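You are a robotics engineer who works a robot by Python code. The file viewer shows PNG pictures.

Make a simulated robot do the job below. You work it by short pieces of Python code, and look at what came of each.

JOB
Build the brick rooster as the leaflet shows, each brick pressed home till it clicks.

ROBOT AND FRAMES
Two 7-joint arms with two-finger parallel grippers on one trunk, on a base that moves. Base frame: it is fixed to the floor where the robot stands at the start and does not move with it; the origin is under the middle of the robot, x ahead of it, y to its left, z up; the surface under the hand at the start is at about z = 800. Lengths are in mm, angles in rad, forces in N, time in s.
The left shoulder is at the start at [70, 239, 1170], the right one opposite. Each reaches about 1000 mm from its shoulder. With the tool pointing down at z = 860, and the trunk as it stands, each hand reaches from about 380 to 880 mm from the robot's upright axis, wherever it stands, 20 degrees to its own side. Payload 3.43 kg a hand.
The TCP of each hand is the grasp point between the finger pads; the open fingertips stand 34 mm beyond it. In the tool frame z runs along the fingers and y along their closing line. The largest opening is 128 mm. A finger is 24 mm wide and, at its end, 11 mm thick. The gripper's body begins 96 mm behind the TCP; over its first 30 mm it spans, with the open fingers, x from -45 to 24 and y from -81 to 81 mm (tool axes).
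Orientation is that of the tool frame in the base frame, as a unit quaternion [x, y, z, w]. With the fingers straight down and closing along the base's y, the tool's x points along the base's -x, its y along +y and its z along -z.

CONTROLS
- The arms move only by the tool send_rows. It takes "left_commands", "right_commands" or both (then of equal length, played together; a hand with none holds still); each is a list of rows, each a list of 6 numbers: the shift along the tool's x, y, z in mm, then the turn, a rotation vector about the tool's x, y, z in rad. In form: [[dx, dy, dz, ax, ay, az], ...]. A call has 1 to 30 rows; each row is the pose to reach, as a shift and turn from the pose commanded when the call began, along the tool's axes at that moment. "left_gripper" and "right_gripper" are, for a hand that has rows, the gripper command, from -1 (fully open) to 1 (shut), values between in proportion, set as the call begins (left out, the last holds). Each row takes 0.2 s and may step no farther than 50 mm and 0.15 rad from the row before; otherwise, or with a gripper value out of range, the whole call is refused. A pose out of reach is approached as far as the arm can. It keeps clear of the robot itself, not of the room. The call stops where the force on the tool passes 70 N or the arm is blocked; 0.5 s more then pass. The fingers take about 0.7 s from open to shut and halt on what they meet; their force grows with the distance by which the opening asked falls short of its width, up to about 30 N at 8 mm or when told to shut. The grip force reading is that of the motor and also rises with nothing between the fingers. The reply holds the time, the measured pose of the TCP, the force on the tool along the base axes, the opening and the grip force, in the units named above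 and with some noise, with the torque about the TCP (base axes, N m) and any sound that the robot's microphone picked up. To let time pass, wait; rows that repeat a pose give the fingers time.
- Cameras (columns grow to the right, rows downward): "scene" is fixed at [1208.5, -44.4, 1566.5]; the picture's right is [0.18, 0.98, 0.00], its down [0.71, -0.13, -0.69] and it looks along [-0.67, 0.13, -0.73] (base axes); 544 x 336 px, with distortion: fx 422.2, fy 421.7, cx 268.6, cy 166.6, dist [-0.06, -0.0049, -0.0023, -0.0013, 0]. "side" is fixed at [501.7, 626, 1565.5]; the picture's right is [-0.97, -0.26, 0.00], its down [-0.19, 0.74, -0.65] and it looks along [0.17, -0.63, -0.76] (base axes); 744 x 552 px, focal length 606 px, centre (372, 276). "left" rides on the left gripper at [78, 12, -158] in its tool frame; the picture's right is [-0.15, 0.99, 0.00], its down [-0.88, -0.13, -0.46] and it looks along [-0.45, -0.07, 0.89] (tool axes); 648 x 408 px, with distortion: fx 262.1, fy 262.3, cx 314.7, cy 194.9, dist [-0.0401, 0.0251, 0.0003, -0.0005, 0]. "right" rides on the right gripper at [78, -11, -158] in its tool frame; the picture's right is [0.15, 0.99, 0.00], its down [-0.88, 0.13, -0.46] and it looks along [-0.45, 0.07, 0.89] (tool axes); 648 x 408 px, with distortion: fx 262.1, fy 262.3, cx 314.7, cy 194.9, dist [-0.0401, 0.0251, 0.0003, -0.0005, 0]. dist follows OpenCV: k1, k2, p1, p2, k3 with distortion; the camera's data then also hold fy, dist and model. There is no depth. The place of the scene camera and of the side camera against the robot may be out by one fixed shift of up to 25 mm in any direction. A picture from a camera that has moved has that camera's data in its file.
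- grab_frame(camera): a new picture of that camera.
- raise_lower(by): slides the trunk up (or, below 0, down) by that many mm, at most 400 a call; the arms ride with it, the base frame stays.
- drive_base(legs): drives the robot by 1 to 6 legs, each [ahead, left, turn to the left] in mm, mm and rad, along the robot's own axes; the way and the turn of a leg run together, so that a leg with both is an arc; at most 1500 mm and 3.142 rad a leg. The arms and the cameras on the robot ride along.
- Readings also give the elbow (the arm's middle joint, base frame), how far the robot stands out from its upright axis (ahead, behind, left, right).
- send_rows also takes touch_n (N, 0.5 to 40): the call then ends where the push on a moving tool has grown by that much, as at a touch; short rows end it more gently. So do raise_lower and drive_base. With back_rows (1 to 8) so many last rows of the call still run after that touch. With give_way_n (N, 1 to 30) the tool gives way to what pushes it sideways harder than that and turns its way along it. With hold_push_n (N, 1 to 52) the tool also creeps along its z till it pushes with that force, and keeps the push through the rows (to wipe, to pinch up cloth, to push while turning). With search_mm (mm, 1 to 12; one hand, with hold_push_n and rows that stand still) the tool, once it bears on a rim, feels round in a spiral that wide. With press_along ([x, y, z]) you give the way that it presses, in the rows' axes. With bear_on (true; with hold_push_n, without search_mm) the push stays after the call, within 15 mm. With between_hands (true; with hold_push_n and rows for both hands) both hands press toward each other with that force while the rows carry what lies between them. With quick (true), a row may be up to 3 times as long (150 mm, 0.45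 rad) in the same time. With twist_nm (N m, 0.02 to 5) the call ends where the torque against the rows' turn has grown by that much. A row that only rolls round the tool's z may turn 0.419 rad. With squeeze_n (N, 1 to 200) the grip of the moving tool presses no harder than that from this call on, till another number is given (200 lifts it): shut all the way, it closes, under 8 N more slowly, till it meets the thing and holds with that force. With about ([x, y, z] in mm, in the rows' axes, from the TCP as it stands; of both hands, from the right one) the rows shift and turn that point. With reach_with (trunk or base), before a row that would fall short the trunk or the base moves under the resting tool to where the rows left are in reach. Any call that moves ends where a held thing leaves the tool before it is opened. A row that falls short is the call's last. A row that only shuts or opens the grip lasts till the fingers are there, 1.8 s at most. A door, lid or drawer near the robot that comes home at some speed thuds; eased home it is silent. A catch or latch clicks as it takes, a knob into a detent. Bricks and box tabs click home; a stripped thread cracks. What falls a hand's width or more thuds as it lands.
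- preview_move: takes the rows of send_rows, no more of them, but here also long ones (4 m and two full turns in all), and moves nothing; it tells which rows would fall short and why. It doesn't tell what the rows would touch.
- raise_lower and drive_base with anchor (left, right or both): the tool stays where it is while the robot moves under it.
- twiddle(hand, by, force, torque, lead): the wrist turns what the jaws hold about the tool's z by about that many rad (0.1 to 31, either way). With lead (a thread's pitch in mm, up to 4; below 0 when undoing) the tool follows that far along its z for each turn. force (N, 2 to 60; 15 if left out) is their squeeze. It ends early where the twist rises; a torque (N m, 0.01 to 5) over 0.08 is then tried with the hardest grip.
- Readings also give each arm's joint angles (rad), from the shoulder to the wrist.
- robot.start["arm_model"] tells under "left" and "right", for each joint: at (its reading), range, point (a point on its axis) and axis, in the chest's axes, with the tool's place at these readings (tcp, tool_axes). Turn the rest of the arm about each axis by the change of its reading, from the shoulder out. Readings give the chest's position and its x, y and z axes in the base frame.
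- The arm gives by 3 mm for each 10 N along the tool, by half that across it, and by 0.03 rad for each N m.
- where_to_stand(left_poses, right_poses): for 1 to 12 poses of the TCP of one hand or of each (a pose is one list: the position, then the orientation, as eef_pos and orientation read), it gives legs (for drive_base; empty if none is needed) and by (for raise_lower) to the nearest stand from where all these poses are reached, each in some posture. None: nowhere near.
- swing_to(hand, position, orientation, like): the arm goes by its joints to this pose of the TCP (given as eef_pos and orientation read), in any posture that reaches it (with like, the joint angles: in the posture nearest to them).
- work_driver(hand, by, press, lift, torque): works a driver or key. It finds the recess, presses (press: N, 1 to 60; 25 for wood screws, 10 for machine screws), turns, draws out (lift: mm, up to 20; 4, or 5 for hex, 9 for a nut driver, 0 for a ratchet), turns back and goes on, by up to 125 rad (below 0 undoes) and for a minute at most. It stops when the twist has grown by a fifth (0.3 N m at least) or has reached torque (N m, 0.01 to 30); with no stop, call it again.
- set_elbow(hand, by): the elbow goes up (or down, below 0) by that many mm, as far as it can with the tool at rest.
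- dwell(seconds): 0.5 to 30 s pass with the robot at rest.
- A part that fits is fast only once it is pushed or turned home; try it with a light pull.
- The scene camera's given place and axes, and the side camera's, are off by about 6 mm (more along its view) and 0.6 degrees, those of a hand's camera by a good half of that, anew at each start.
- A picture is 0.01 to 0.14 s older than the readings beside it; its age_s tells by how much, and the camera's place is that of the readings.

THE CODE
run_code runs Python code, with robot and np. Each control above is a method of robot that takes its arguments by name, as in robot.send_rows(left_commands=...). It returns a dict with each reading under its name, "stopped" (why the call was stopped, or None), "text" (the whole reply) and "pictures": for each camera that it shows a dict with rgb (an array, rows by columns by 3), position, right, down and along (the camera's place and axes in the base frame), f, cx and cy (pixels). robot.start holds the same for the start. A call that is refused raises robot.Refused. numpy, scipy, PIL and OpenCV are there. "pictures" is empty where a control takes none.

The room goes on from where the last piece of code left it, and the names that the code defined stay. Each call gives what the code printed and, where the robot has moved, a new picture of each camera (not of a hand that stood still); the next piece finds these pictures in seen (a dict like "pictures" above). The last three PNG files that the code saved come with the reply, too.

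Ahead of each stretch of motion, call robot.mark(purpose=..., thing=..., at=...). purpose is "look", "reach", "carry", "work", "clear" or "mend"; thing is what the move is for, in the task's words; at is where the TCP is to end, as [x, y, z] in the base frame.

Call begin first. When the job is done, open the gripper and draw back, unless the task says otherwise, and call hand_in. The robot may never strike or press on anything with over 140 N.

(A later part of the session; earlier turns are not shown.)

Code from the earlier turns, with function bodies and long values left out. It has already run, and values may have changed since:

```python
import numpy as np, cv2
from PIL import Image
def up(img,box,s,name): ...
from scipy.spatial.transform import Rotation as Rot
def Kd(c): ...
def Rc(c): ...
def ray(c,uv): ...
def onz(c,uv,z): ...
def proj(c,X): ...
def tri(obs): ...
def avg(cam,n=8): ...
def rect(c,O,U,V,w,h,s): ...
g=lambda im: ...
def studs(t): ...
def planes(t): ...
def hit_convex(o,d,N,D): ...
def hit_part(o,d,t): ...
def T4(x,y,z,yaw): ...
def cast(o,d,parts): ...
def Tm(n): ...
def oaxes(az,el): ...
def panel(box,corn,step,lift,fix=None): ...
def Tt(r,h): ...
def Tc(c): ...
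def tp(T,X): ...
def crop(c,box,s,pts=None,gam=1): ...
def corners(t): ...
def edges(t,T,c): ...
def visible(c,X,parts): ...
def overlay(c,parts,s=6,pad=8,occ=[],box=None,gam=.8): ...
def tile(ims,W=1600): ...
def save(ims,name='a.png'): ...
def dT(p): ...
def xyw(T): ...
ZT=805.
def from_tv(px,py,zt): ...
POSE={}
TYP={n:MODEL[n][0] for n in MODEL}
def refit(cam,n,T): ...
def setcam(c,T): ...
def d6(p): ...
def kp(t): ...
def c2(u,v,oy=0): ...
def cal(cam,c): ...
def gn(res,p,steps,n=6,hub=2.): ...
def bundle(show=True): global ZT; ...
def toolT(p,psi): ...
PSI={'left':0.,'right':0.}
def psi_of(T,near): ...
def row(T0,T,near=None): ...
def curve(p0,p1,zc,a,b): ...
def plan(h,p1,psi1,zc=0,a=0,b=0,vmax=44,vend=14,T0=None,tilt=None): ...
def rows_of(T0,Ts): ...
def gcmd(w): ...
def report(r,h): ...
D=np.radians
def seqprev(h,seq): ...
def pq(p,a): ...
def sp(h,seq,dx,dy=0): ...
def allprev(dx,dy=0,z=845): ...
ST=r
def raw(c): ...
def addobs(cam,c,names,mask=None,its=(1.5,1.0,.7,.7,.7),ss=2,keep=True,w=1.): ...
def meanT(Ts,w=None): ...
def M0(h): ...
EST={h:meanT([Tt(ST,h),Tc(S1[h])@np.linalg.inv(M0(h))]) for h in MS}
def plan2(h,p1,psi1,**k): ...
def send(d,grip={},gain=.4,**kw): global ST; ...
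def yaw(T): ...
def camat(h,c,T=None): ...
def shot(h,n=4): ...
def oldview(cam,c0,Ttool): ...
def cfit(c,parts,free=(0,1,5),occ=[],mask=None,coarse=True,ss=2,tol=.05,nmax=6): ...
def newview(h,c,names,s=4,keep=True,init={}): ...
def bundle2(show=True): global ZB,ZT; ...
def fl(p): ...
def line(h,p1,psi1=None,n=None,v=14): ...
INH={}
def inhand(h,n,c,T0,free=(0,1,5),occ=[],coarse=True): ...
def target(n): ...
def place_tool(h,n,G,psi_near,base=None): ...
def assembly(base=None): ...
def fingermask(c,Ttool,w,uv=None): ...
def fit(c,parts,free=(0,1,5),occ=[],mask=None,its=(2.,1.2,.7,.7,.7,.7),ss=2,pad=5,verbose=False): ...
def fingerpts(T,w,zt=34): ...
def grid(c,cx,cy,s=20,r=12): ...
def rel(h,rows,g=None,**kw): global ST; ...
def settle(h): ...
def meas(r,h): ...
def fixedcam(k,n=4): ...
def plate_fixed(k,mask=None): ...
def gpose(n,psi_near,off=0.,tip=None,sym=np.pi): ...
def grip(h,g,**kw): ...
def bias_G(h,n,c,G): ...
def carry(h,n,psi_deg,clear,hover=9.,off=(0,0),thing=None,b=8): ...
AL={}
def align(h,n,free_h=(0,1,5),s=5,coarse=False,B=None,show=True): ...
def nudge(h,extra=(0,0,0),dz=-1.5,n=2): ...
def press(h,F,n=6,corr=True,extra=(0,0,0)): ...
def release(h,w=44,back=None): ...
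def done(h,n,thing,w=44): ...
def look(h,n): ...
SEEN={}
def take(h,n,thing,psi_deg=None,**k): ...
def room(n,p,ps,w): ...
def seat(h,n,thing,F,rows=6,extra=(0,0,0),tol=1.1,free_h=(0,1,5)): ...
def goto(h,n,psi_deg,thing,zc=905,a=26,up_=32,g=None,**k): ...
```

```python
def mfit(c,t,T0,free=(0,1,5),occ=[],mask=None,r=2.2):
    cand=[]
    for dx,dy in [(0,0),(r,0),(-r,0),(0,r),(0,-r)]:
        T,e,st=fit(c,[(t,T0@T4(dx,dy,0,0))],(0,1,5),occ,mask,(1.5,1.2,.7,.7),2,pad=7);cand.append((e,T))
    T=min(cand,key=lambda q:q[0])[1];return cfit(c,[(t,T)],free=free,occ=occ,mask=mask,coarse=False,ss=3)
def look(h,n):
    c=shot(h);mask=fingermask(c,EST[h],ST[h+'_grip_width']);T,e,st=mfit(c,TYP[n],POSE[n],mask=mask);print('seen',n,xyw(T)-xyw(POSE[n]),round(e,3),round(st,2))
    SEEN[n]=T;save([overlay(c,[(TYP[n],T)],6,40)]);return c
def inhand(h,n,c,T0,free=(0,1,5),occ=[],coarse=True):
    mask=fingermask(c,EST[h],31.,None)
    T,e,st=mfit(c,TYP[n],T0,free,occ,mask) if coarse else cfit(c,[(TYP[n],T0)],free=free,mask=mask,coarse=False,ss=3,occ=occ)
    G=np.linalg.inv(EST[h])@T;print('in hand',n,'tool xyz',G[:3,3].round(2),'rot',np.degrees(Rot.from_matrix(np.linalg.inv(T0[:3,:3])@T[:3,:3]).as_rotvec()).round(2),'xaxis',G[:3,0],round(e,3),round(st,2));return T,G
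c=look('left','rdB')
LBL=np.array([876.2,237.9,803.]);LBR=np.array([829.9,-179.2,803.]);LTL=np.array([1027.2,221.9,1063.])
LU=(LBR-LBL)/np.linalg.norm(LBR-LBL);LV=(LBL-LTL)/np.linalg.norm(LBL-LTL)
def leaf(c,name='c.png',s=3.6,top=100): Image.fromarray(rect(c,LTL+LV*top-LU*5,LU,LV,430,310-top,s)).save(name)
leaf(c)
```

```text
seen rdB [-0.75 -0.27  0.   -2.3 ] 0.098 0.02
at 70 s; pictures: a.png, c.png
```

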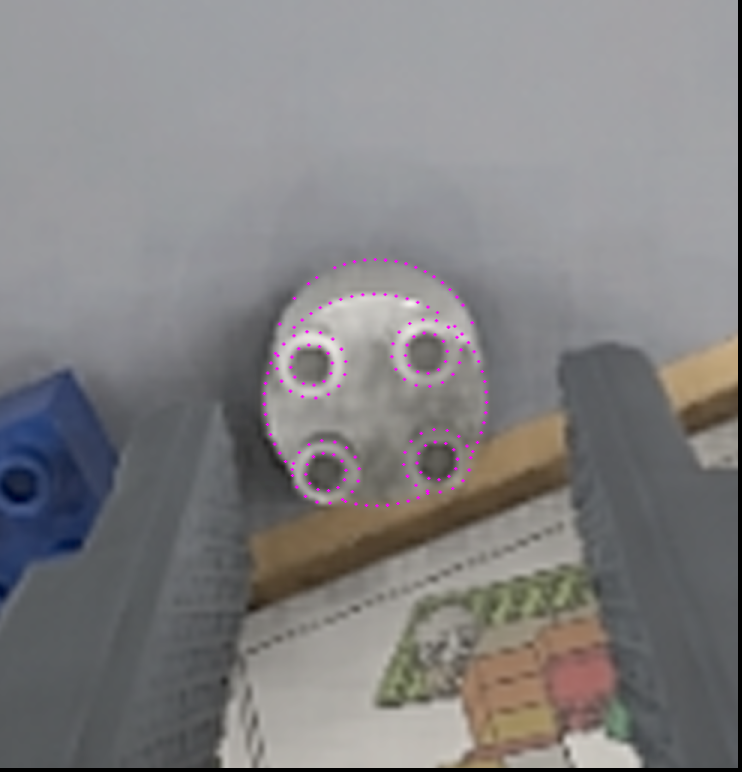

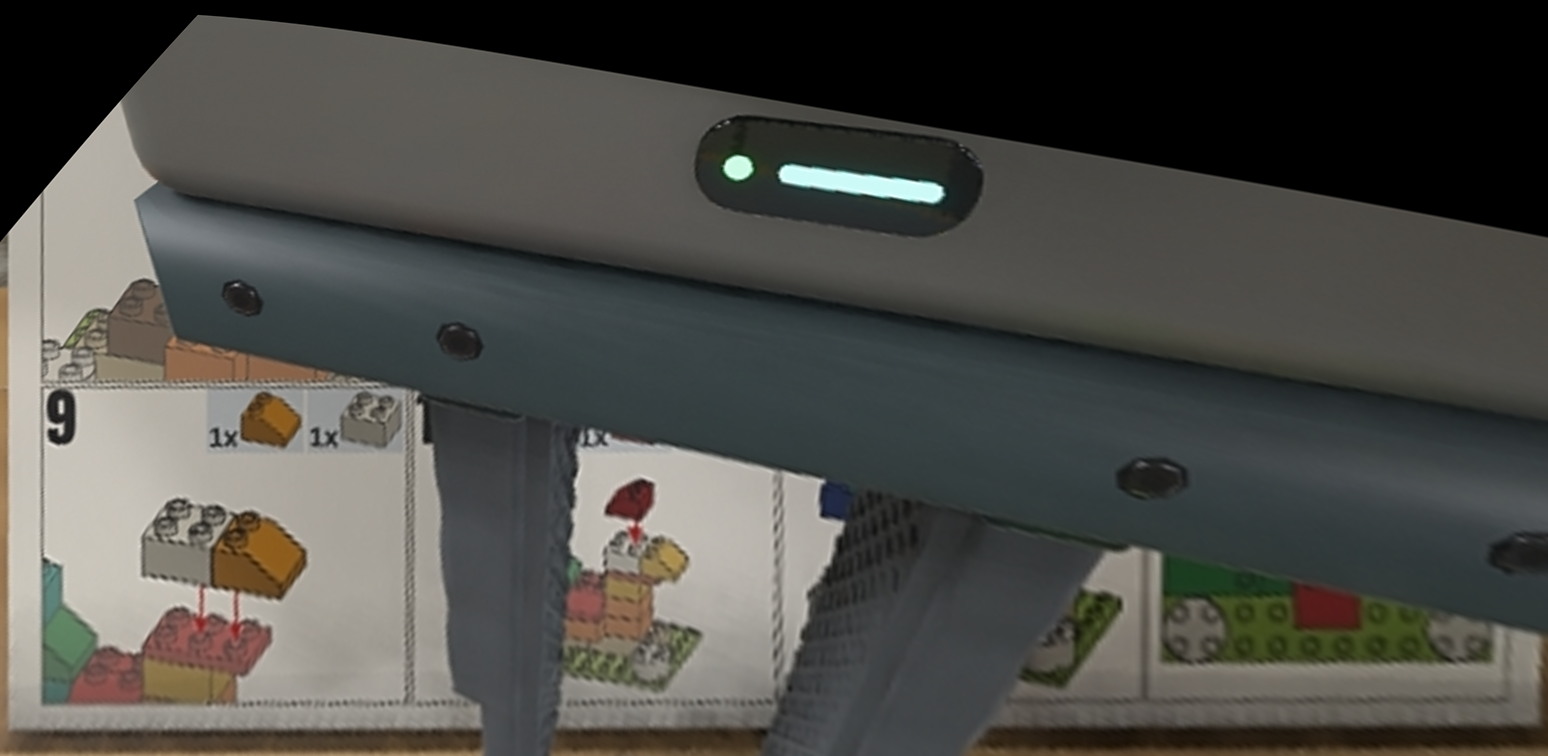

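```python
c=take('left','rdB','white round brick',sym=np.pi/2)
assert 28<ST['left_grip_width']<33
r=carry('left','rdB',88,ZT+55,hover=10,off=(0,-2.5),thing='white round brick',b=22)
align('left','rdB')
```

```text
t=71.3 left pos [822.8  72.8 852.4] psi -23.65 zaxis [0.8 3.9] F [-0.2, 0.6, 0.4] M [0.02, 0.0, 0.0] w 42.1 0.1 stopped None
    ["left joints allow a turn about the tool's z of: [0.175, -6.109]"]
    rows 3 meas-aim [-0.7 -0.8  0.7] [ 3.3 -1.4  4.8] est [822.8  73.2 851.5] j [1.414, 0.208, -1.525, 1.016, -1.716, 1.497, -2.742]
t=72.0 left pos [822.9  73.5 852. ] psi -23.65 zaxis [3.2 5.5] F [0.2, 0.1, 0.6] M [0.0, -0.02, 0.02] w 30.2 29.9 stopped None
    ["left joints allow a turn about the tool's z of: [0.175, -6.109]"]
    rows 1 meas-aim [-0.1 -0.3 -0.7] [ 1.6 -2.3  1.4] est [822.8  73.  851.2] j [1.412, 0.206, -1.525, 1.016, -1.717, 1.496, -2.742]
in hand rdB tool xyz [ 3.48 -0.23 43.22] rot [0.   0.   9.87] xaxis [-0.986  0.167  0.001] 0.105 0.27
moved [-3.81  0.53  0.    9.87]
in hand rdB tool xyz [ 5.51  0.08 34.91] rot [0.   0.   5.02] xaxis [-0.968  0.253  0.002] 0.11 0.88
in hand rdB tool xyz [ 3.71 -0.2  41.82] rot [ 0.   -0.    2.33] xaxis [-0.978  0.207  0.002] 0.107 0.03
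t=75.6 left pos [720.5 -60.  869. ] psi 76.03 zaxis [ 4.9 -6.3] F [0.3, 0.1, 4.9] M [0.08, 0.11, 0.01] w 30.2 30.1 stopped None
    ["left joints allow a turn about the tool's z of: [2.269, -3.84]"]
    rows 15 meas-aim [-0.3 -1.4  2. ] [-6.  -4.9 -5.3] est [720.5 -59.8 869.2] j [1.37, 0.094, -1.459, 1.311, -1.792, 1.597, -0.611]
plate [-2.18 -0.36  1.83 -1.15] 0.091 0.02
in hand rdB tool xyz [ 4.84  0.14 41.82] rot [ -0.     0.   -13.13] xaxis [-1.    -0.021  0.001] 0.135 0.03
   slip [1.12 0.34 0.  ]
TO GO [ -2.94   3.21 -11.2 ] turn 12.22 tilt [-7.7  6.4]
at 76 s; pictures: scene, left, side, b.png, a.png
```

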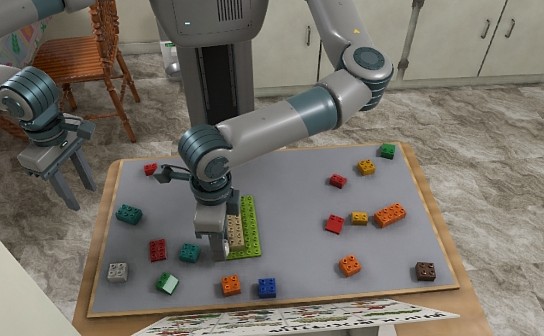

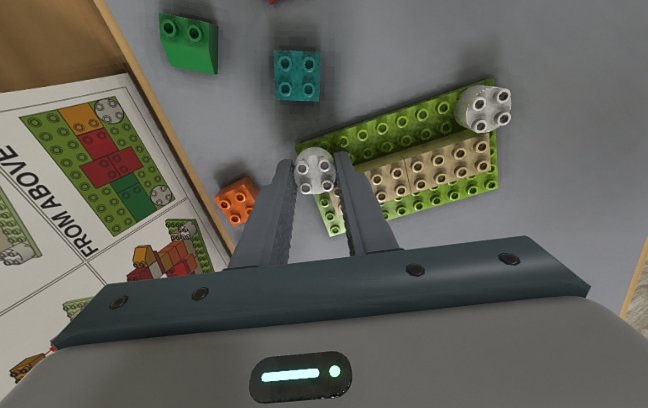

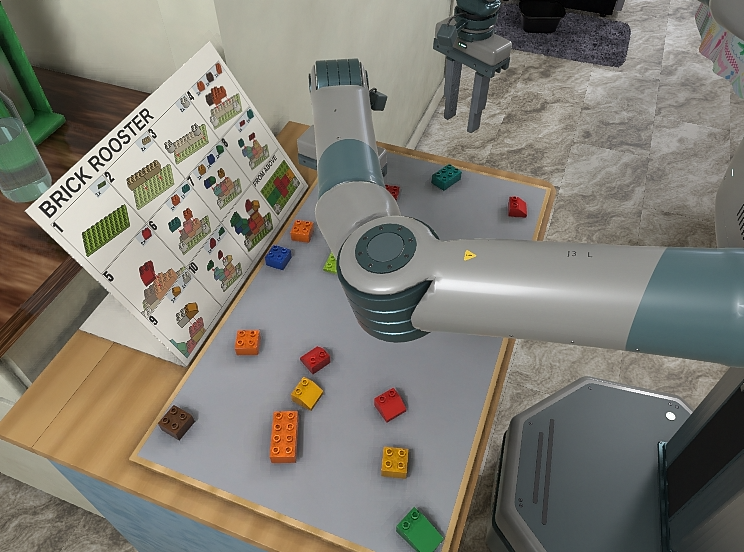

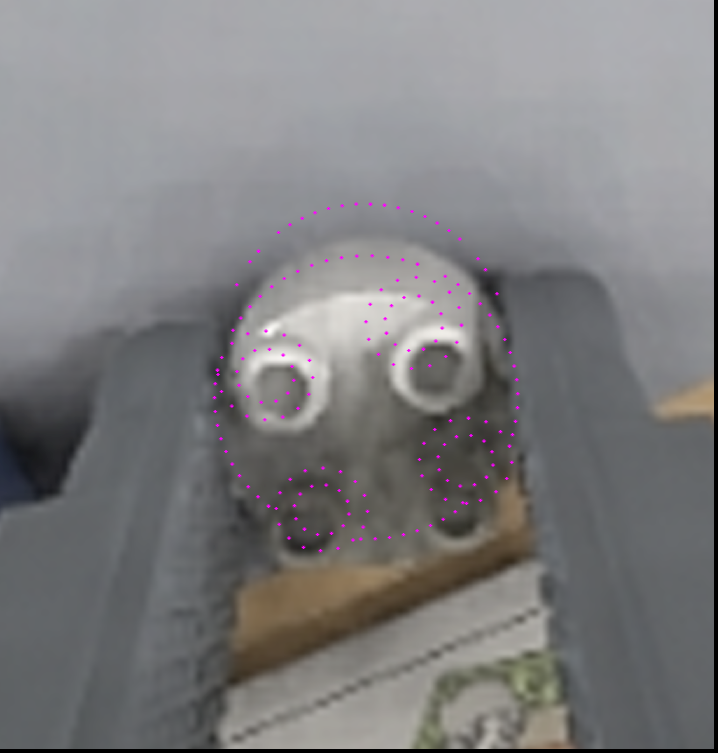

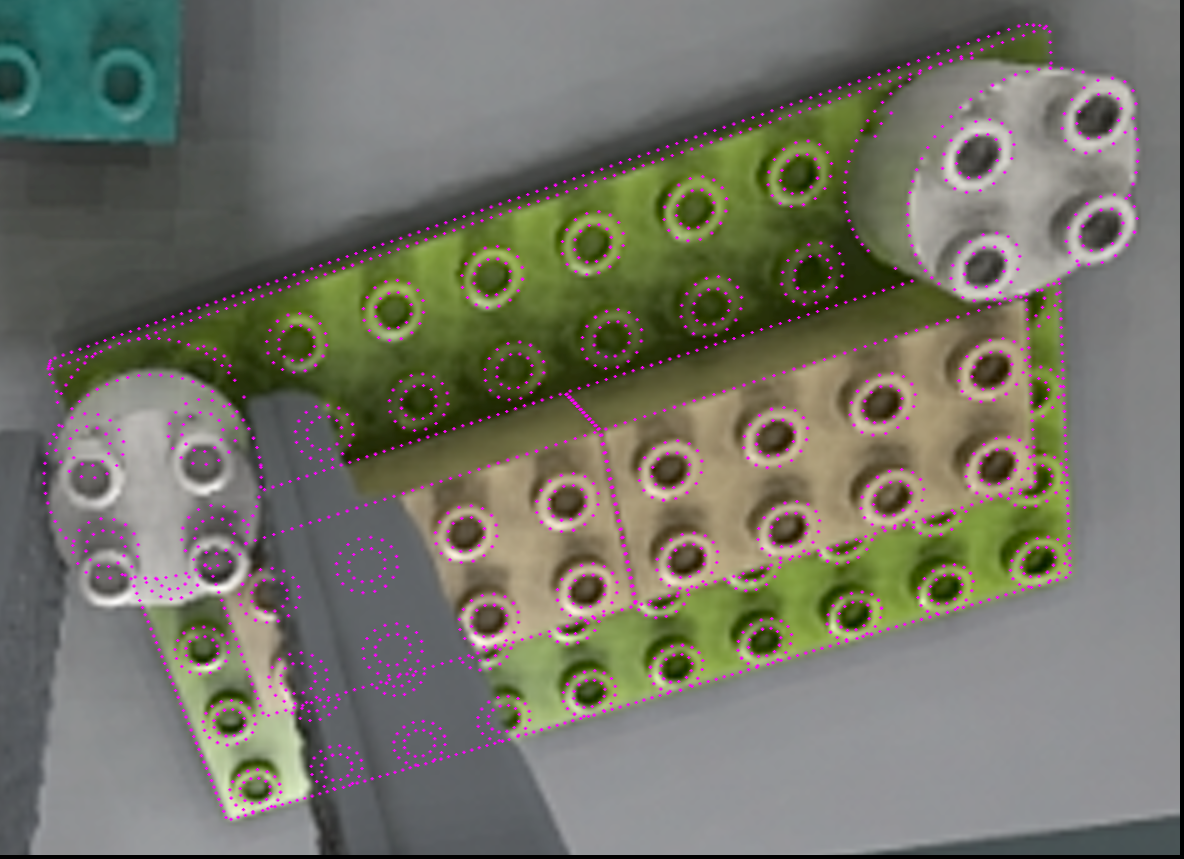

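```python
h='left';c=AL['c'];mask=fingermask(c,EST[h],31.)
G0=np.eye(4);G0[:3,:3]=np.array([[-1,0,0],[0,1,0],[0,0,-1.]]);G0[:3,3]=[1,0,41.8]
ims=[]
for x0 in (0,1.,2.):
    G0[0,3]=x0;T,e,st=cfit(c,[('rd',EST[h]@G0)],mask=mask,occ=assembly(AL['B']),coarse=False,ss=3);G=np.linalg.inv(EST[h])@T;print(G[:3,3],G[:3,0],e,st)
ims.append(overlay(c,[('rd',T)],8,14))
T2,e,st=cfit(c,[('rd',T)],free=(0,1,2,3,4,5),mask=mask,occ=assembly(AL['B']),coarse=False,ss=3);G2=np.linalg.inv(EST[h])@T2;print(G2,e)
save(ims);INH[h]=G;align(h,'rdB',B=AL['B'],show=False)
X=tp(np.linalg.inv(AL['B'])@EST[h],[[x,y,34] for x in(-12,12) for y in(-27,-16,16,27)]);print(X)
```

```text
[-0.025 -0.253 41.8  ] [-1.    -0.004  0.   ] 0.0952102392911911 0.0093612211320131
[-0.041 -0.254 41.8  ] [-1.    -0.004  0.   ] 0.09451541304588318 0.004961632094312011
[-0.042 -0.254 41.8  ] [-1.    -0.004  0.   ] 0.09450862556695938 0.006063184785518036
[[-1.    -0.004  0.018 -0.052]
 [-0.004  1.    -0.005 -0.133]
 [-0.018 -0.005 -1.    41.091]
 [ 0.     0.     0.     1.   ]] 0.09393899887800217
plate [-2.18 -0.35  1.82 -1.15] 0.082 0.01
in hand rdB tool xyz [-0.02 -0.25 41.8 ] rot [-0.  0.  0.] xaxis [-1.    -0.004  0.   ] 0.095 0.01
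   slip [0.02 0.   0.  ]
TO GO [ -3.47  -1.61 -11.23] turn 11.26 tilt [-3.9  4.8]
[[ 96.075 -23.79   25.519]
 [ 85.279 -21.684  25.464]
 [ 53.871 -15.557  25.305]
 [ 43.075 -13.45   25.25 ]
 [ 91.479 -47.346  25.607]
 [ 80.683 -45.24   25.553]
 [ 49.275 -39.112  25.393]
 [ 38.479 -37.006  25.339]]
at 76 s; pictures: a.png
```

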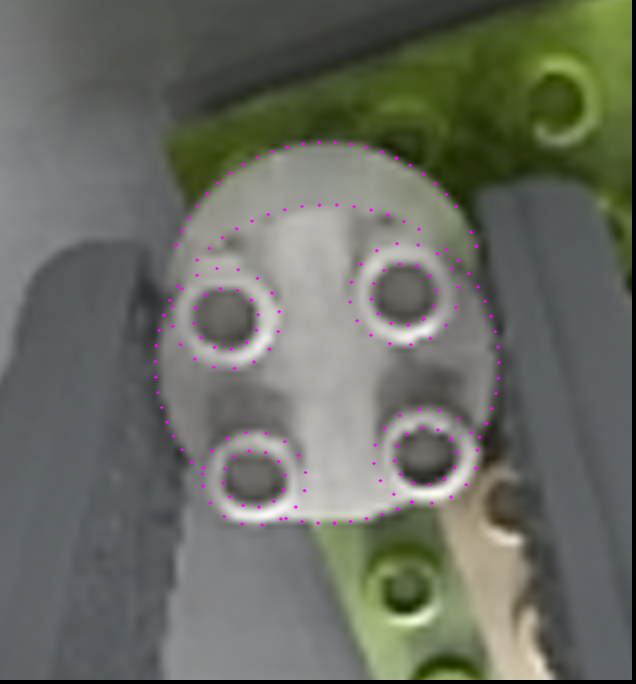

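```python
p0=EST[h][:3,3].copy();p1=p0+AL['go']*[1,1,0]+[0,-.8,0];a0=PSI[h];a1=a0+AL['turn']
robot.mark(purpose='mend',thing='white round brick',at=fl(p0+AL['go']))
Ts=[toolT(p0+[0,0,6],a0),toolT((p0+p1)/2+[0,-.5,7],(a0+a1)/2),toolT(p1+[0,0,4],a1),toolT(p1+[0,0,-1],a1)]
r=send({h:Ts},gain=.9);align(h,'rdB',B=AL['B'])
```

```text
t=77.0 left pos [716.7 -62.7 865.8] psi 87.32 zaxis [ 1.4 -1.4] F [-0.1, -0.3, -0.1] M [0.0, 0.01, 0.01] w 30.2 29.9 stopped None
    ["left joints allow a turn about the tool's z of: [2.618, -3.665]"]
    rows 4 meas-aim [-0.2  0.7 -2.3] [-1.3 -0.7 -0. ] est [716.8 -61.6 866.2] j [1.36, 0.089, -1.454, 1.312, -1.801, 1.606, -0.407]
plate [-3.16 -0.04  2.4  -1.19] 0.088 0.02
in hand rdB tool xyz [-0.05 -0.24 41.8 ] rot [ 0.   -0.    0.03] xaxis [-1.    -0.003  0.   ] 0.097 0.01
   slip [-0.02  0.01  0.  ]
TO GO [-0.77  0.41 -7.61] turn -0.07 tilt [-0.7  1.2]
at 77 s; pictures: scene, left, side, a.png
```

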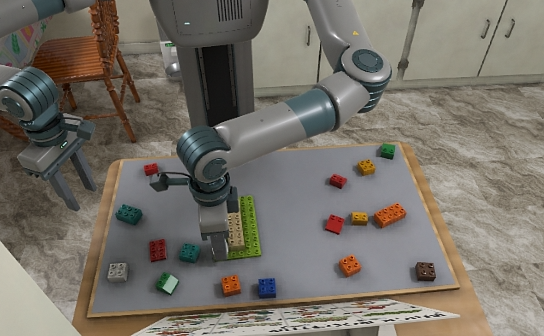

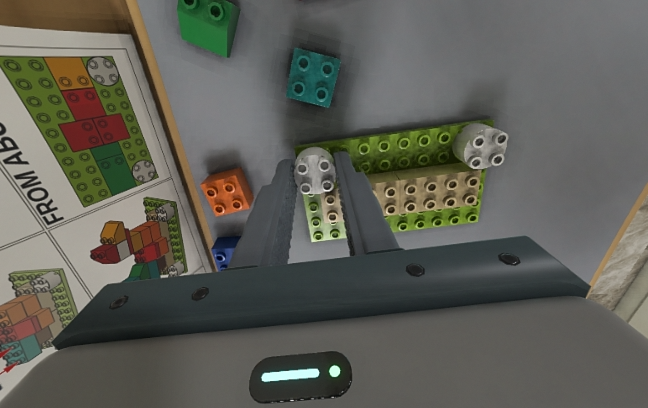

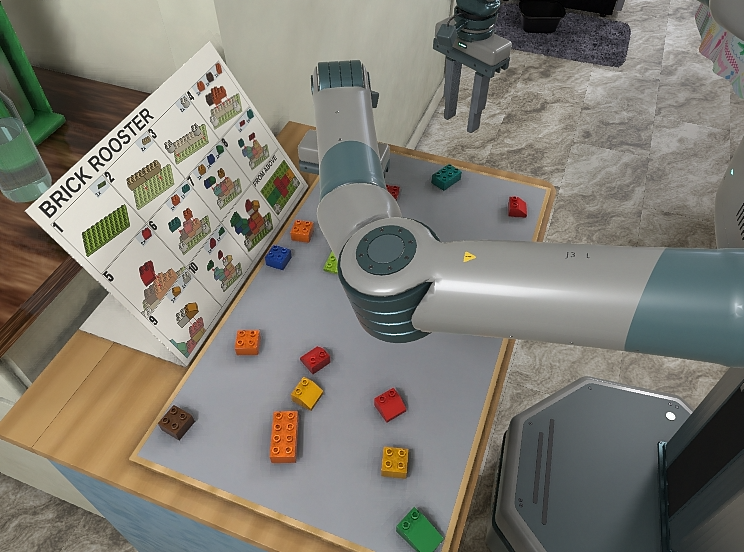

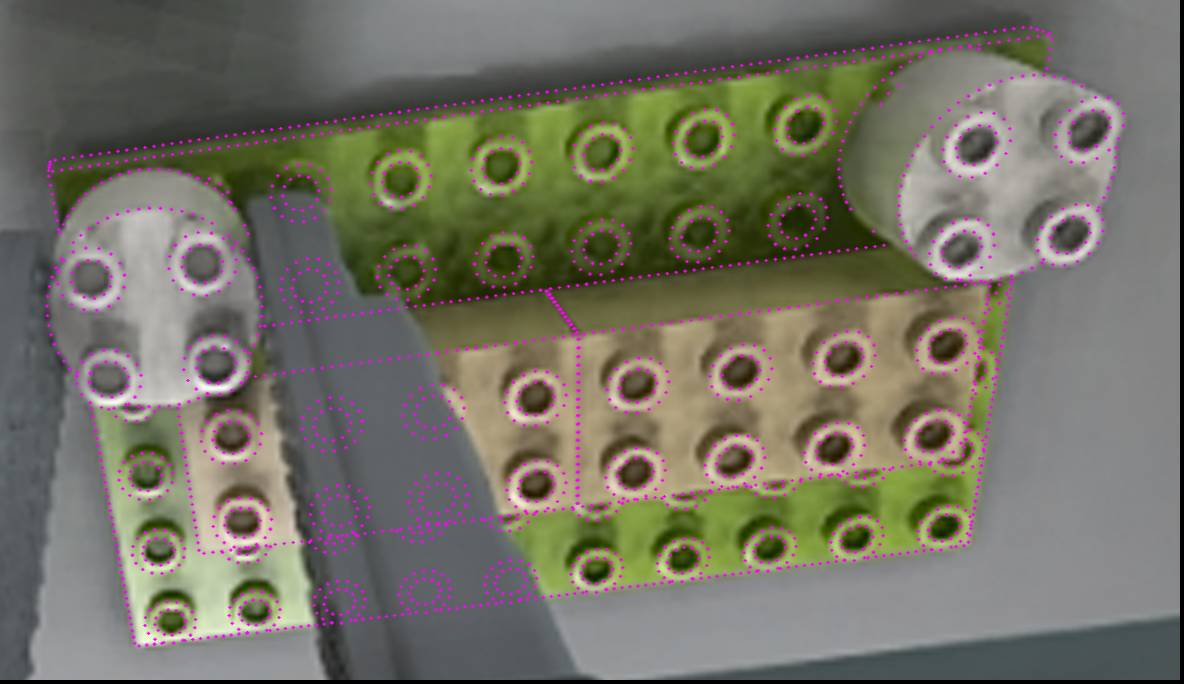

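```python
leaf(AL['c'])
ok=seat('left','rdB','white round brick',22)
```

```text
t=78.3 left pos [717.1 -59.6 856.1] psi 87.41 zaxis [ 1.4 -1.4] F [-2.5, 1.5, 21.2] M [0.03, 0.1, -0.03] w 30.2 29.5 stopped None
    ["left joints allow a turn about the tool's z of: [2.443, -3.665]", 'heard: click']
    est [716.9 -60.1 856.6] mean F [-0.88, 0.72, 12.58]
sank 9.6 of 7.6 CLICK
plate [-2.38  0.1   1.9  -1.02] 0.088 0.01
in hand rdB tool xyz [ 0.01 -0.24 41.8 ] rot [-0.    0.    0.07] xaxis [-1.    -0.002  0.   ] 0.095 0.0
   slip [0.06 0.01 0.  ]
TO GO [ 0.02 -0.69  1.47] turn -0.05 tilt [-1.8  1.4]
at 78 s; pictures: scene, left, side, c.png, a.png
```

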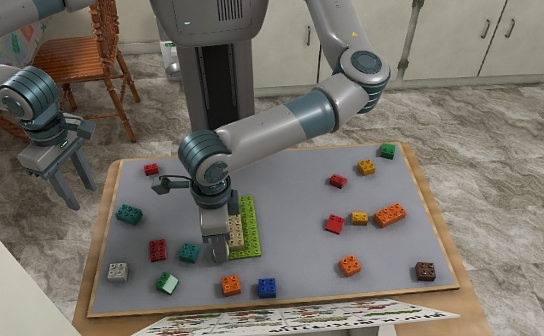

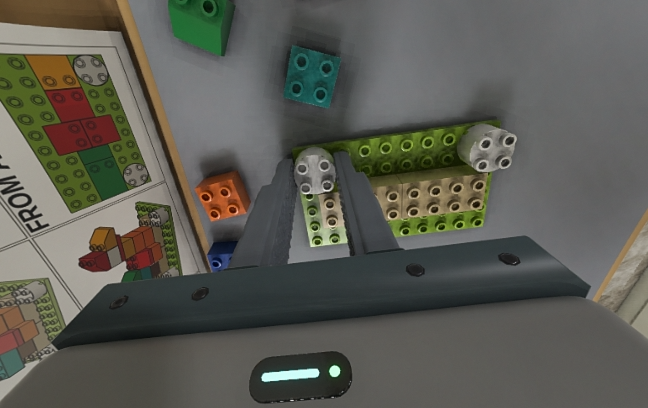

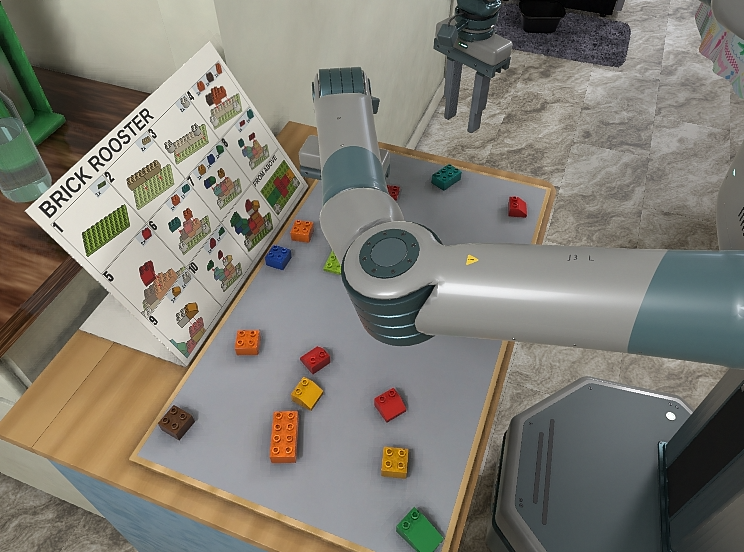

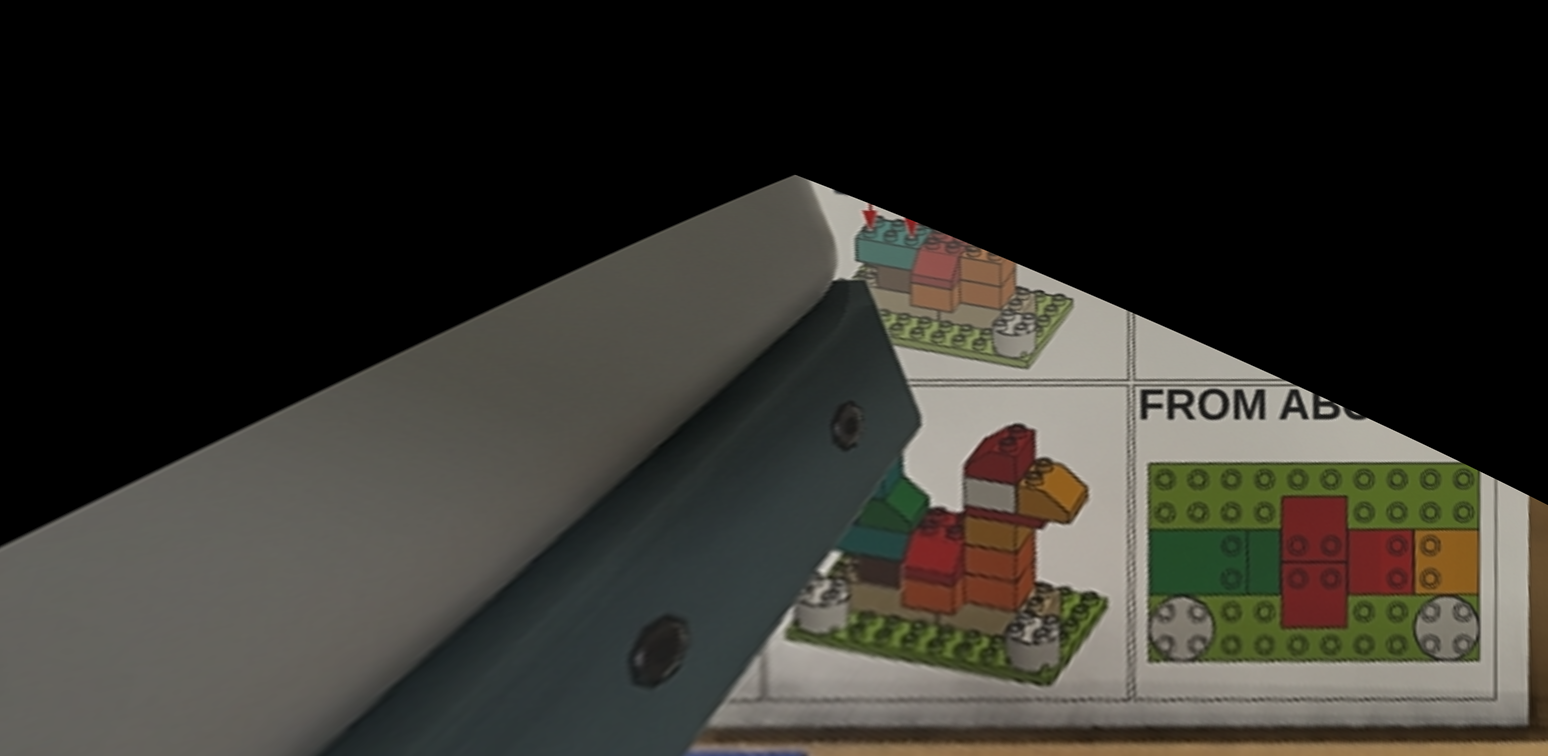

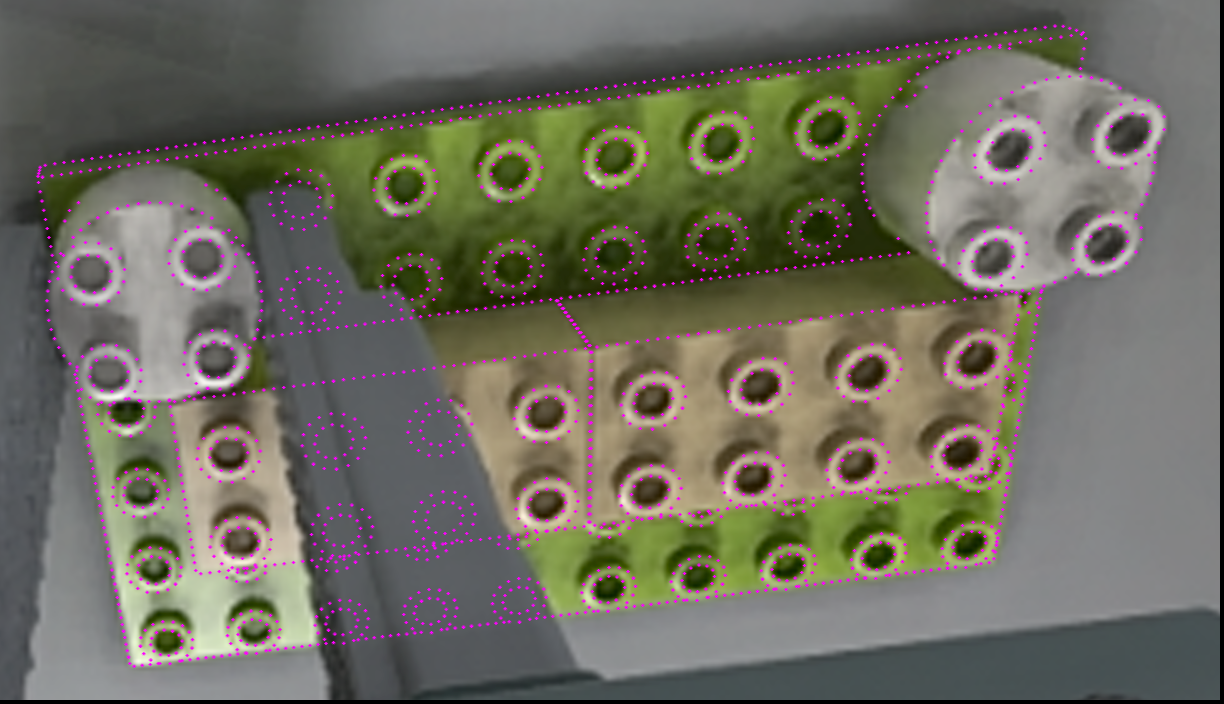

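```python
def mfit(c,t,T0,free=(0,1,5),occ=[],mask=None,r=1.8):
    cand=[]
    for dx,dy in [(0,0),(r,0),(-r,0),(0,r),(0,-r)]:
        T,e,st=fit(c,[(t,T0@T4(dx,dy,0,0))],(0,1,5),occ,mask,(.7,.7,.7,.7),2,pad=7);cand.append((e,T))
    T=min(cand,key=lambda q:q[0])[1];return cfit(c,[(t,T)],free=free,occ=occ,mask=mask,coarse=False,ss=3)
def take(h,n,thing,psi_deg=None,**k):
    POSE[n]=SEEN.get(n,POSE[n]);p,ps=gpose(n,np.degrees(PSI[h]) if psi_deg is None else psi_deg,**k);robot.mark(purpose='reach',thing=thing,at=fl(p))
    send({h:line(h,p,ps)},gain=.8);grip(h,1.)
    c=shot(h);T0=POSE[n].copy();T0[:3,3]-=EST[h][:3,1]*(EST[h][:3,1]@(T0[:3,3]-EST[h][:3,3]));T0[2,3]=ZT
    T,G=inhand(h,n,c,T0,coarse=True);mv=xyw(T)-xyw(POSE[n]);print('moved',mv)
    T2,G2=inhand(h,n,c,T,free=(0,1,2,5),coarse=False);G=bias_G(h,n,c,G)
    save([overlay(c,[(TYP[n],EST[h]@G)],7,22)],'b.png')
    sk=np.degrees(np.arctan2(G[1,0],G[0,0]));sk=(sk+45)%90-45
    assert abs(sk)<2 and abs(G[1,3])<1 and np.linalg.norm(mv[:2])<3.5 and 28<ST[h+'_grip_width']<33,'check the grip'
    return c
done('left','rdB','white round brick',44)
c=goto('left','or24',106,'orange 2x4 brick')
```

```text
t=79.0 left pos [717.1 -59.6 856.2] psi 87.41 zaxis [ 2.8 -2.9] F [-1.8, 1.6, 4.9] M [-0.05, -0.04, -0.04] w 30.2 30.2 stopped None
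    ["left joints allow a turn about the tool's z of: [2.618, -3.665]"]
    est [716.9 -60.1 856.6] mean F None
t=79.9 left pos [717.5 -59.2 856. ] psi 87.41 zaxis [-0.1 -2.8] F [-0.1, 0.3, -0.6] M [0.01, -0.03, 0.01] w 44.3 0.1 stopped None
    ["left joints allow a turn about the tool's z of: [2.618, -3.665]"]
    est [717.  -59.7 856.2] mean F [-0.16, -0.69, 0.5]
every row is in reach
t=83.9 left pos [693.8 311.7 881.5] psi 106.26 zaxis [2.4 3.2] F [0.4, 0.3, -0.8] M [0.04, 0.03, 0.02] w 44.3 0.0 stopped None
    ["left joints allow a turn about the tool's z of: [2.443, -3.491]"]
    rows 13 meas-aim [-0.5 -1.3 -1. ] [ 2.3 -2.5 -1.9] est [694.7 311.5 882. ] j [1.316, 0.852, -1.367, 1.709, -1.74, 1.602, -0.452]
seen or24 [-1.1  -0.49  0.   -0.07] 0.084 0.0
at 84 s; pictures: scene, left, side, a.png
```

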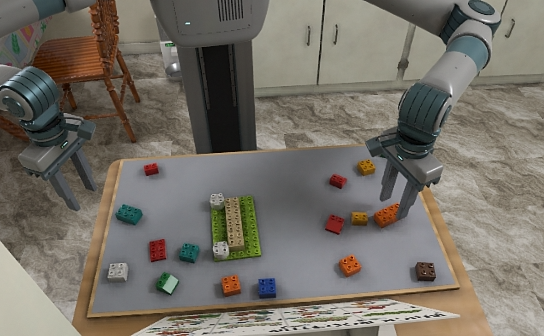

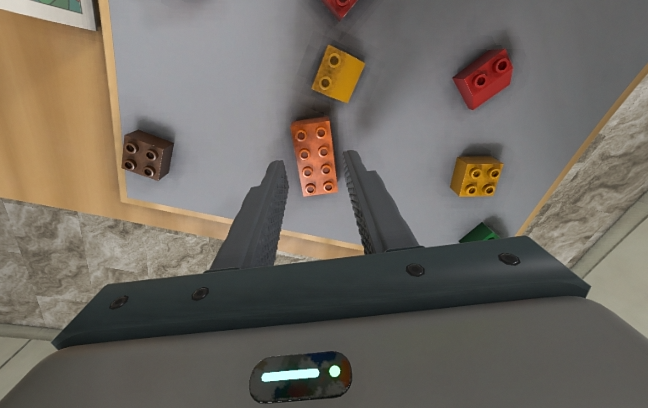

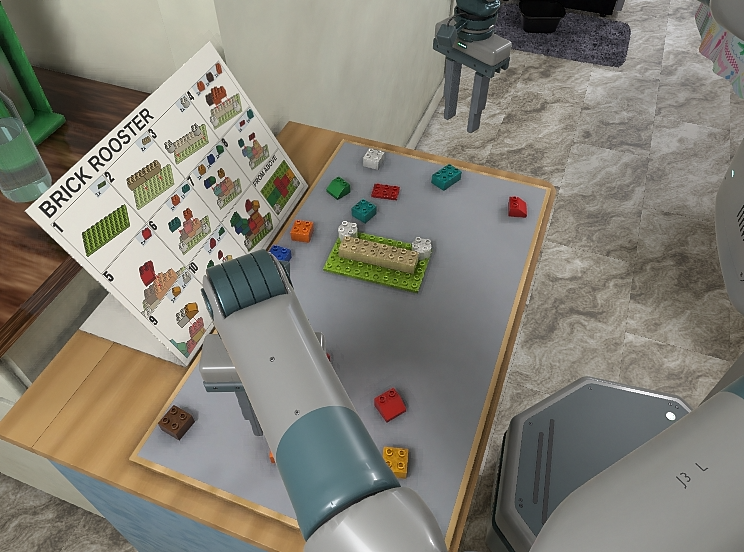

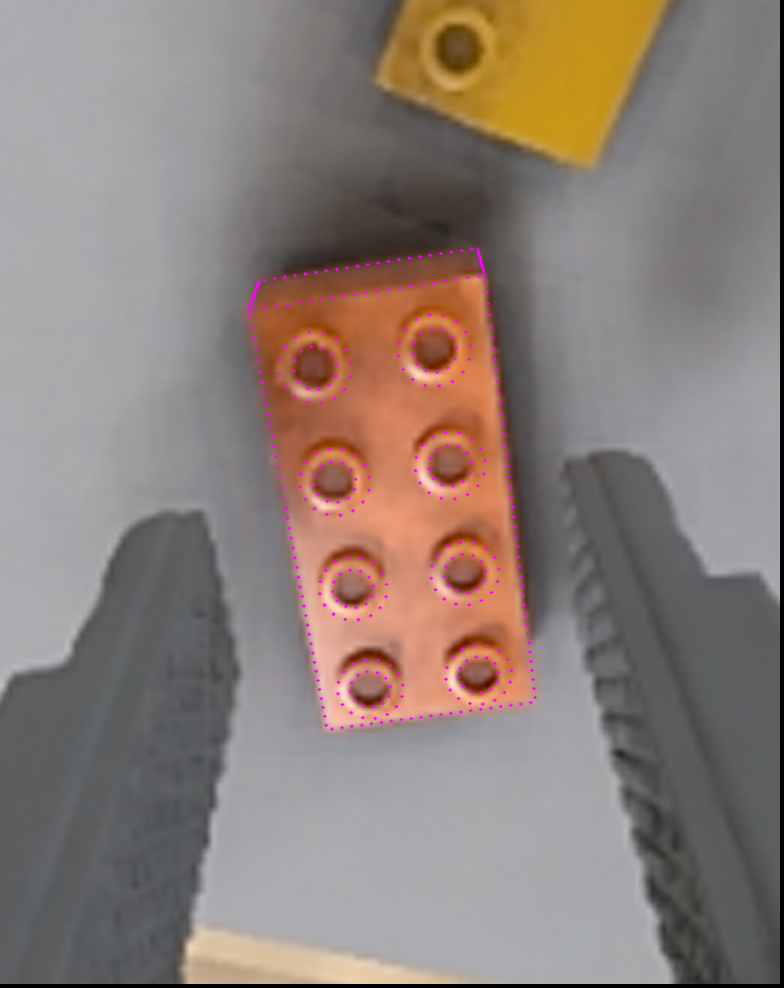

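```python
c=take('left','or24','orange 2x4 brick')
r=carry('left','or24',88,ZT+62,hover=10,thing='orange 2x4 brick',b=10)
align('left','or24')
```

```text
t=84.9 left pos [693.7 310.7 851.7] psi 106.26 zaxis [2.4 3.2] F [0.2, 0.2, 0.3] M [0.0, -0.01, -0.02] w 44.3 0.0 stopped None
    ["left joints allow a turn about the tool's z of: [2.443, -3.491]"]
    rows 3 meas-aim [-0.8 -1.7  0.4] [ 2.5 -1.9 -0.1] est [693.4 310.9 851.3] j [1.271, 0.846, -1.381, 1.695, -1.777, 1.557, -0.457]
t=85.7 left pos [693.6 310.9 851.6] psi 106.26 zaxis [2.4 3.2] F [-0.2, 0.3, 0.1] M [0.0, 0.01, 0.01] w 30.2 30.0 stopped None
    ["left joints allow a turn about the tool's z of: [2.443, -3.491]"]
    rows 1 meas-aim [-0.3 -0.1 -0. ] [ 0.6 -0.1  0. ] est [693.3 310.9 851.2] j [1.271, 0.846, -1.381, 1.693, -1.775, 1.557, -0.459]
in hand or24 tool xyz [-1.05 -0.15 43.3 ] rot [0.   0.   0.03] xaxis [-1.     0.001  0.002] 0.103 0.03
moved [-0.89 -0.25  0.    0.04]
in hand or24 tool xyz [ 0.32 -0.   40.25] rot [ 0.    0.   -0.03] xaxis [-1.     0.     0.002] 0.102 0.03
in hand or24 tool xyz [-0.42 -0.09 41.89] rot [-0.    0.   -0.01] xaxis [-1.     0.001  0.002] 0.1 0.0
t=89.5 left pos [655.9 -24.2 888.7] psi 87.24 zaxis [-4.3 -1.3] F [-0.7, 0.1, 0.1] M [0.03, -0.01, -0.01] w 30.2 30.2 stopped None
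    ["left joints allow a turn about the tool's z of: [2.793, -3.316]"]
    rows 12 meas-aim [1.6 1.9 1.3] [-2.1  5.2  0.9] est [655.9 -24.7 887.9] j [1.354, 0.222, -1.426, 1.628, -1.775, 1.674, -0.234]
plate [-0.41 -0.66  1.33 -0.05] 0.078 0.01
in hand or24 tool xyz [-0.24 -0.13 41.89] rot [ 0.   -0.   -0.05] xaxis [-1.    -0.     0.002] 0.099 0.02
   slip [ 0.17 -0.04 -0.  ]
TO GO [ -1.68  -1.99 -11.12] turn -0.05 tilt [6.3 3.4]
at 90 s; pictures: scene, left, side, b.png, a.png
```

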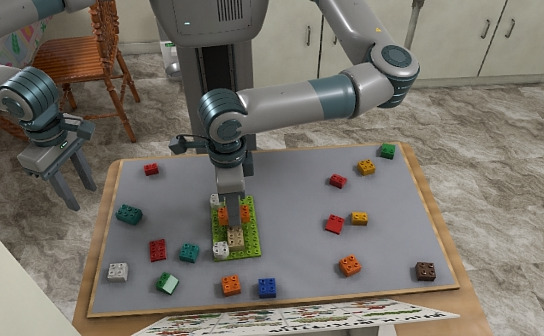

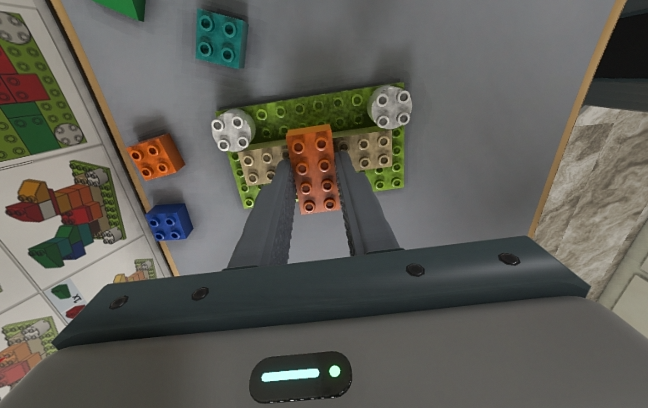

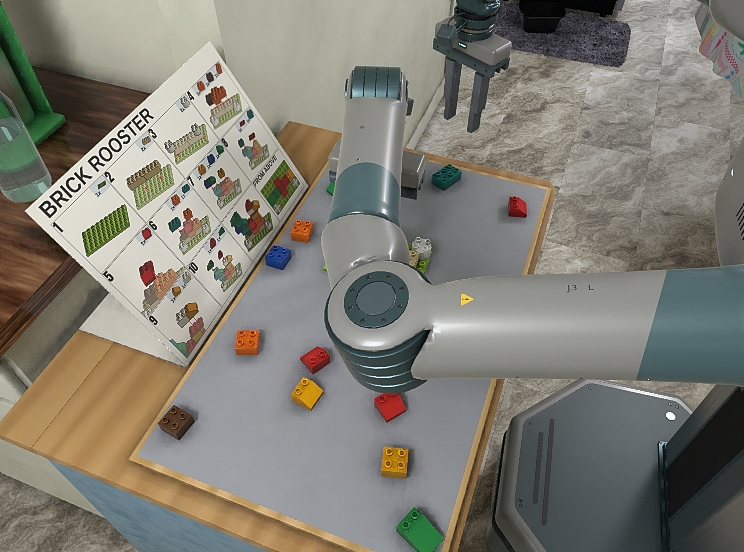

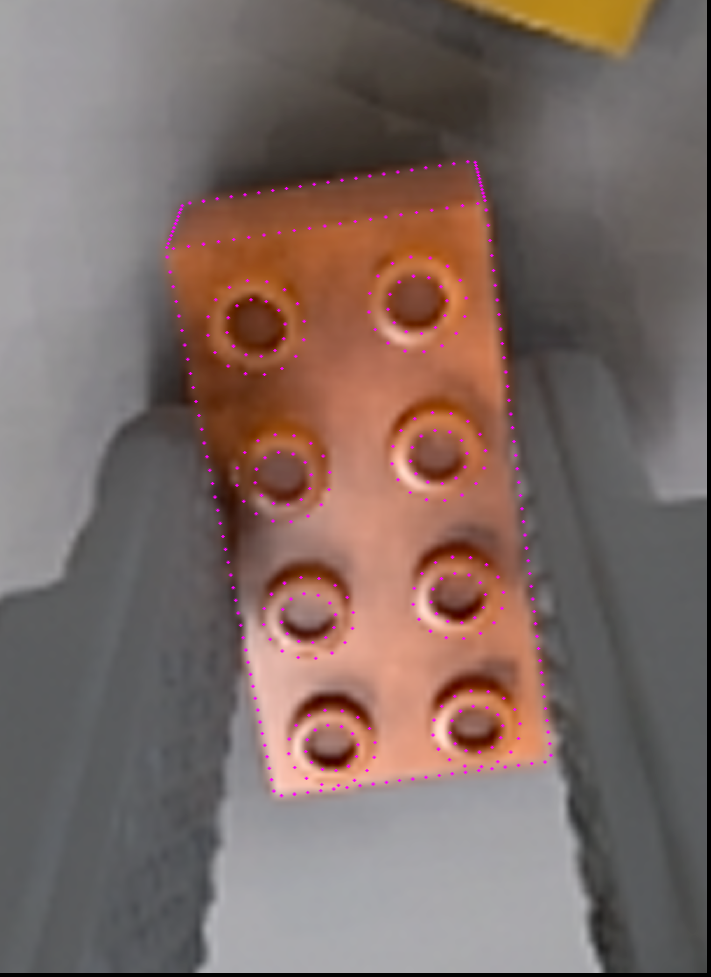

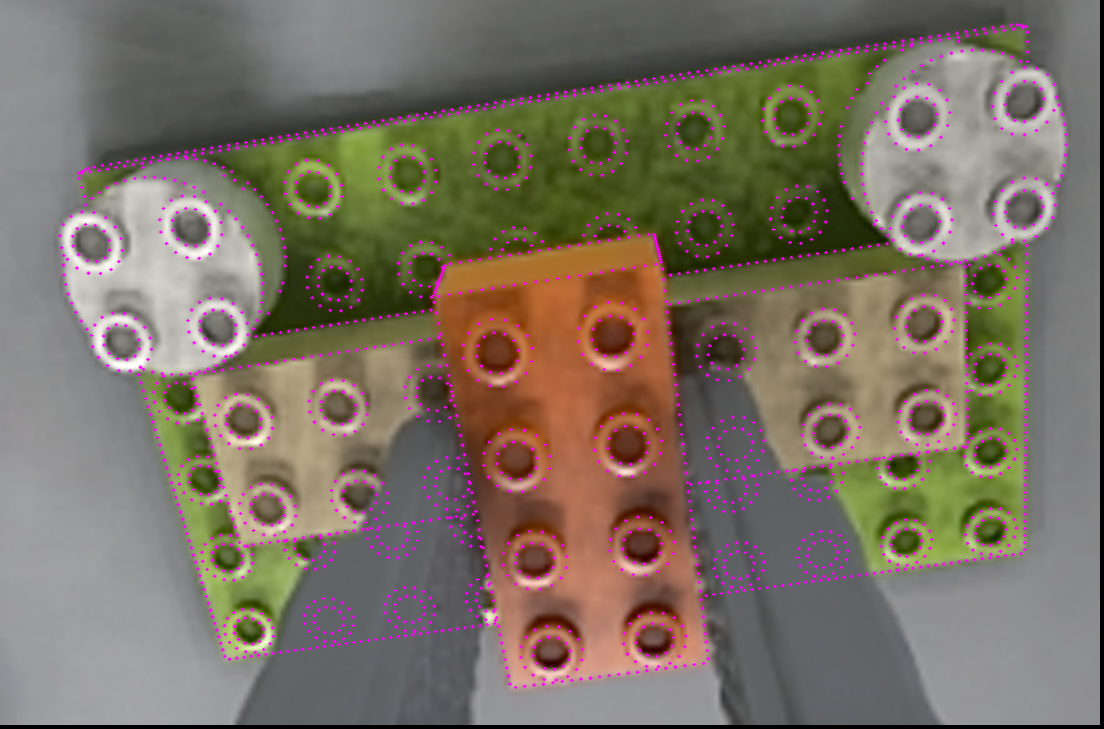

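```python
ok=seat('left','or24','orange 2x4 brick',22)
```

```text
t=90.2 left pos [655.5 -26.4 885.4] psi 87.24 zaxis [-4.3 -1.3] F [0.1, -0.1, 0.4] M [0.03, -0.02, 0.02] w 30.2 30.4 stopped None
    ["left joints allow a turn about the tool's z of: [2.793, -3.316]"]
    rows 2 meas-aim [0.7 0.4 1.3] [-0.1  1.4  0.9] est [654.7 -26.4 884.8] j [1.349, 0.218, -1.429, 1.63, -1.78, 1.67, -0.232]
plate [-0.38 -0.9   1.3  -0.05] 0.075 0.02
in hand or24 tool xyz [-0.25 -0.14 41.89] rot [-0.    0.   -0.01] xaxis [-1.    -0.     0.002] 0.099 0.01
   slip [-0.   -0.01  0.  ]
TO GO [-0.5  -0.53 -8.07] turn -0.04 tilt [7.4 3.4]
t=91.6 left pos [653.  -26.3 876.5] psi 87.32 zaxis [-1.4  1.4] F [-3.1, 1.8, 21.3] M [0.16, 0.05, 0.01] w 30.2 29.6 stopped None
    ["left joints allow a turn about the tool's z of: [2.793, -3.316]", 'heard: click']
    est [653.6 -27.3 876.1] mean F [-1.0, 1.53, 13.18]
sank 8.7 of 8.1 CLICK
plate [-1.12 -1.58  1.52  0.  ] 0.078 0.01
in hand or24 tool xyz [-0.26 -0.11 41.89] rot [ 0. -0. -0.] xaxis [-1.    -0.     0.002] 0.101 0.01
   slip [-0.01  0.03 -0.  ]
TO GO [-0.12 -0.33  0.88] turn -0.05 tilt [3.8 1.4]
at 92 s; pictures: scene, left, side, a.png
```

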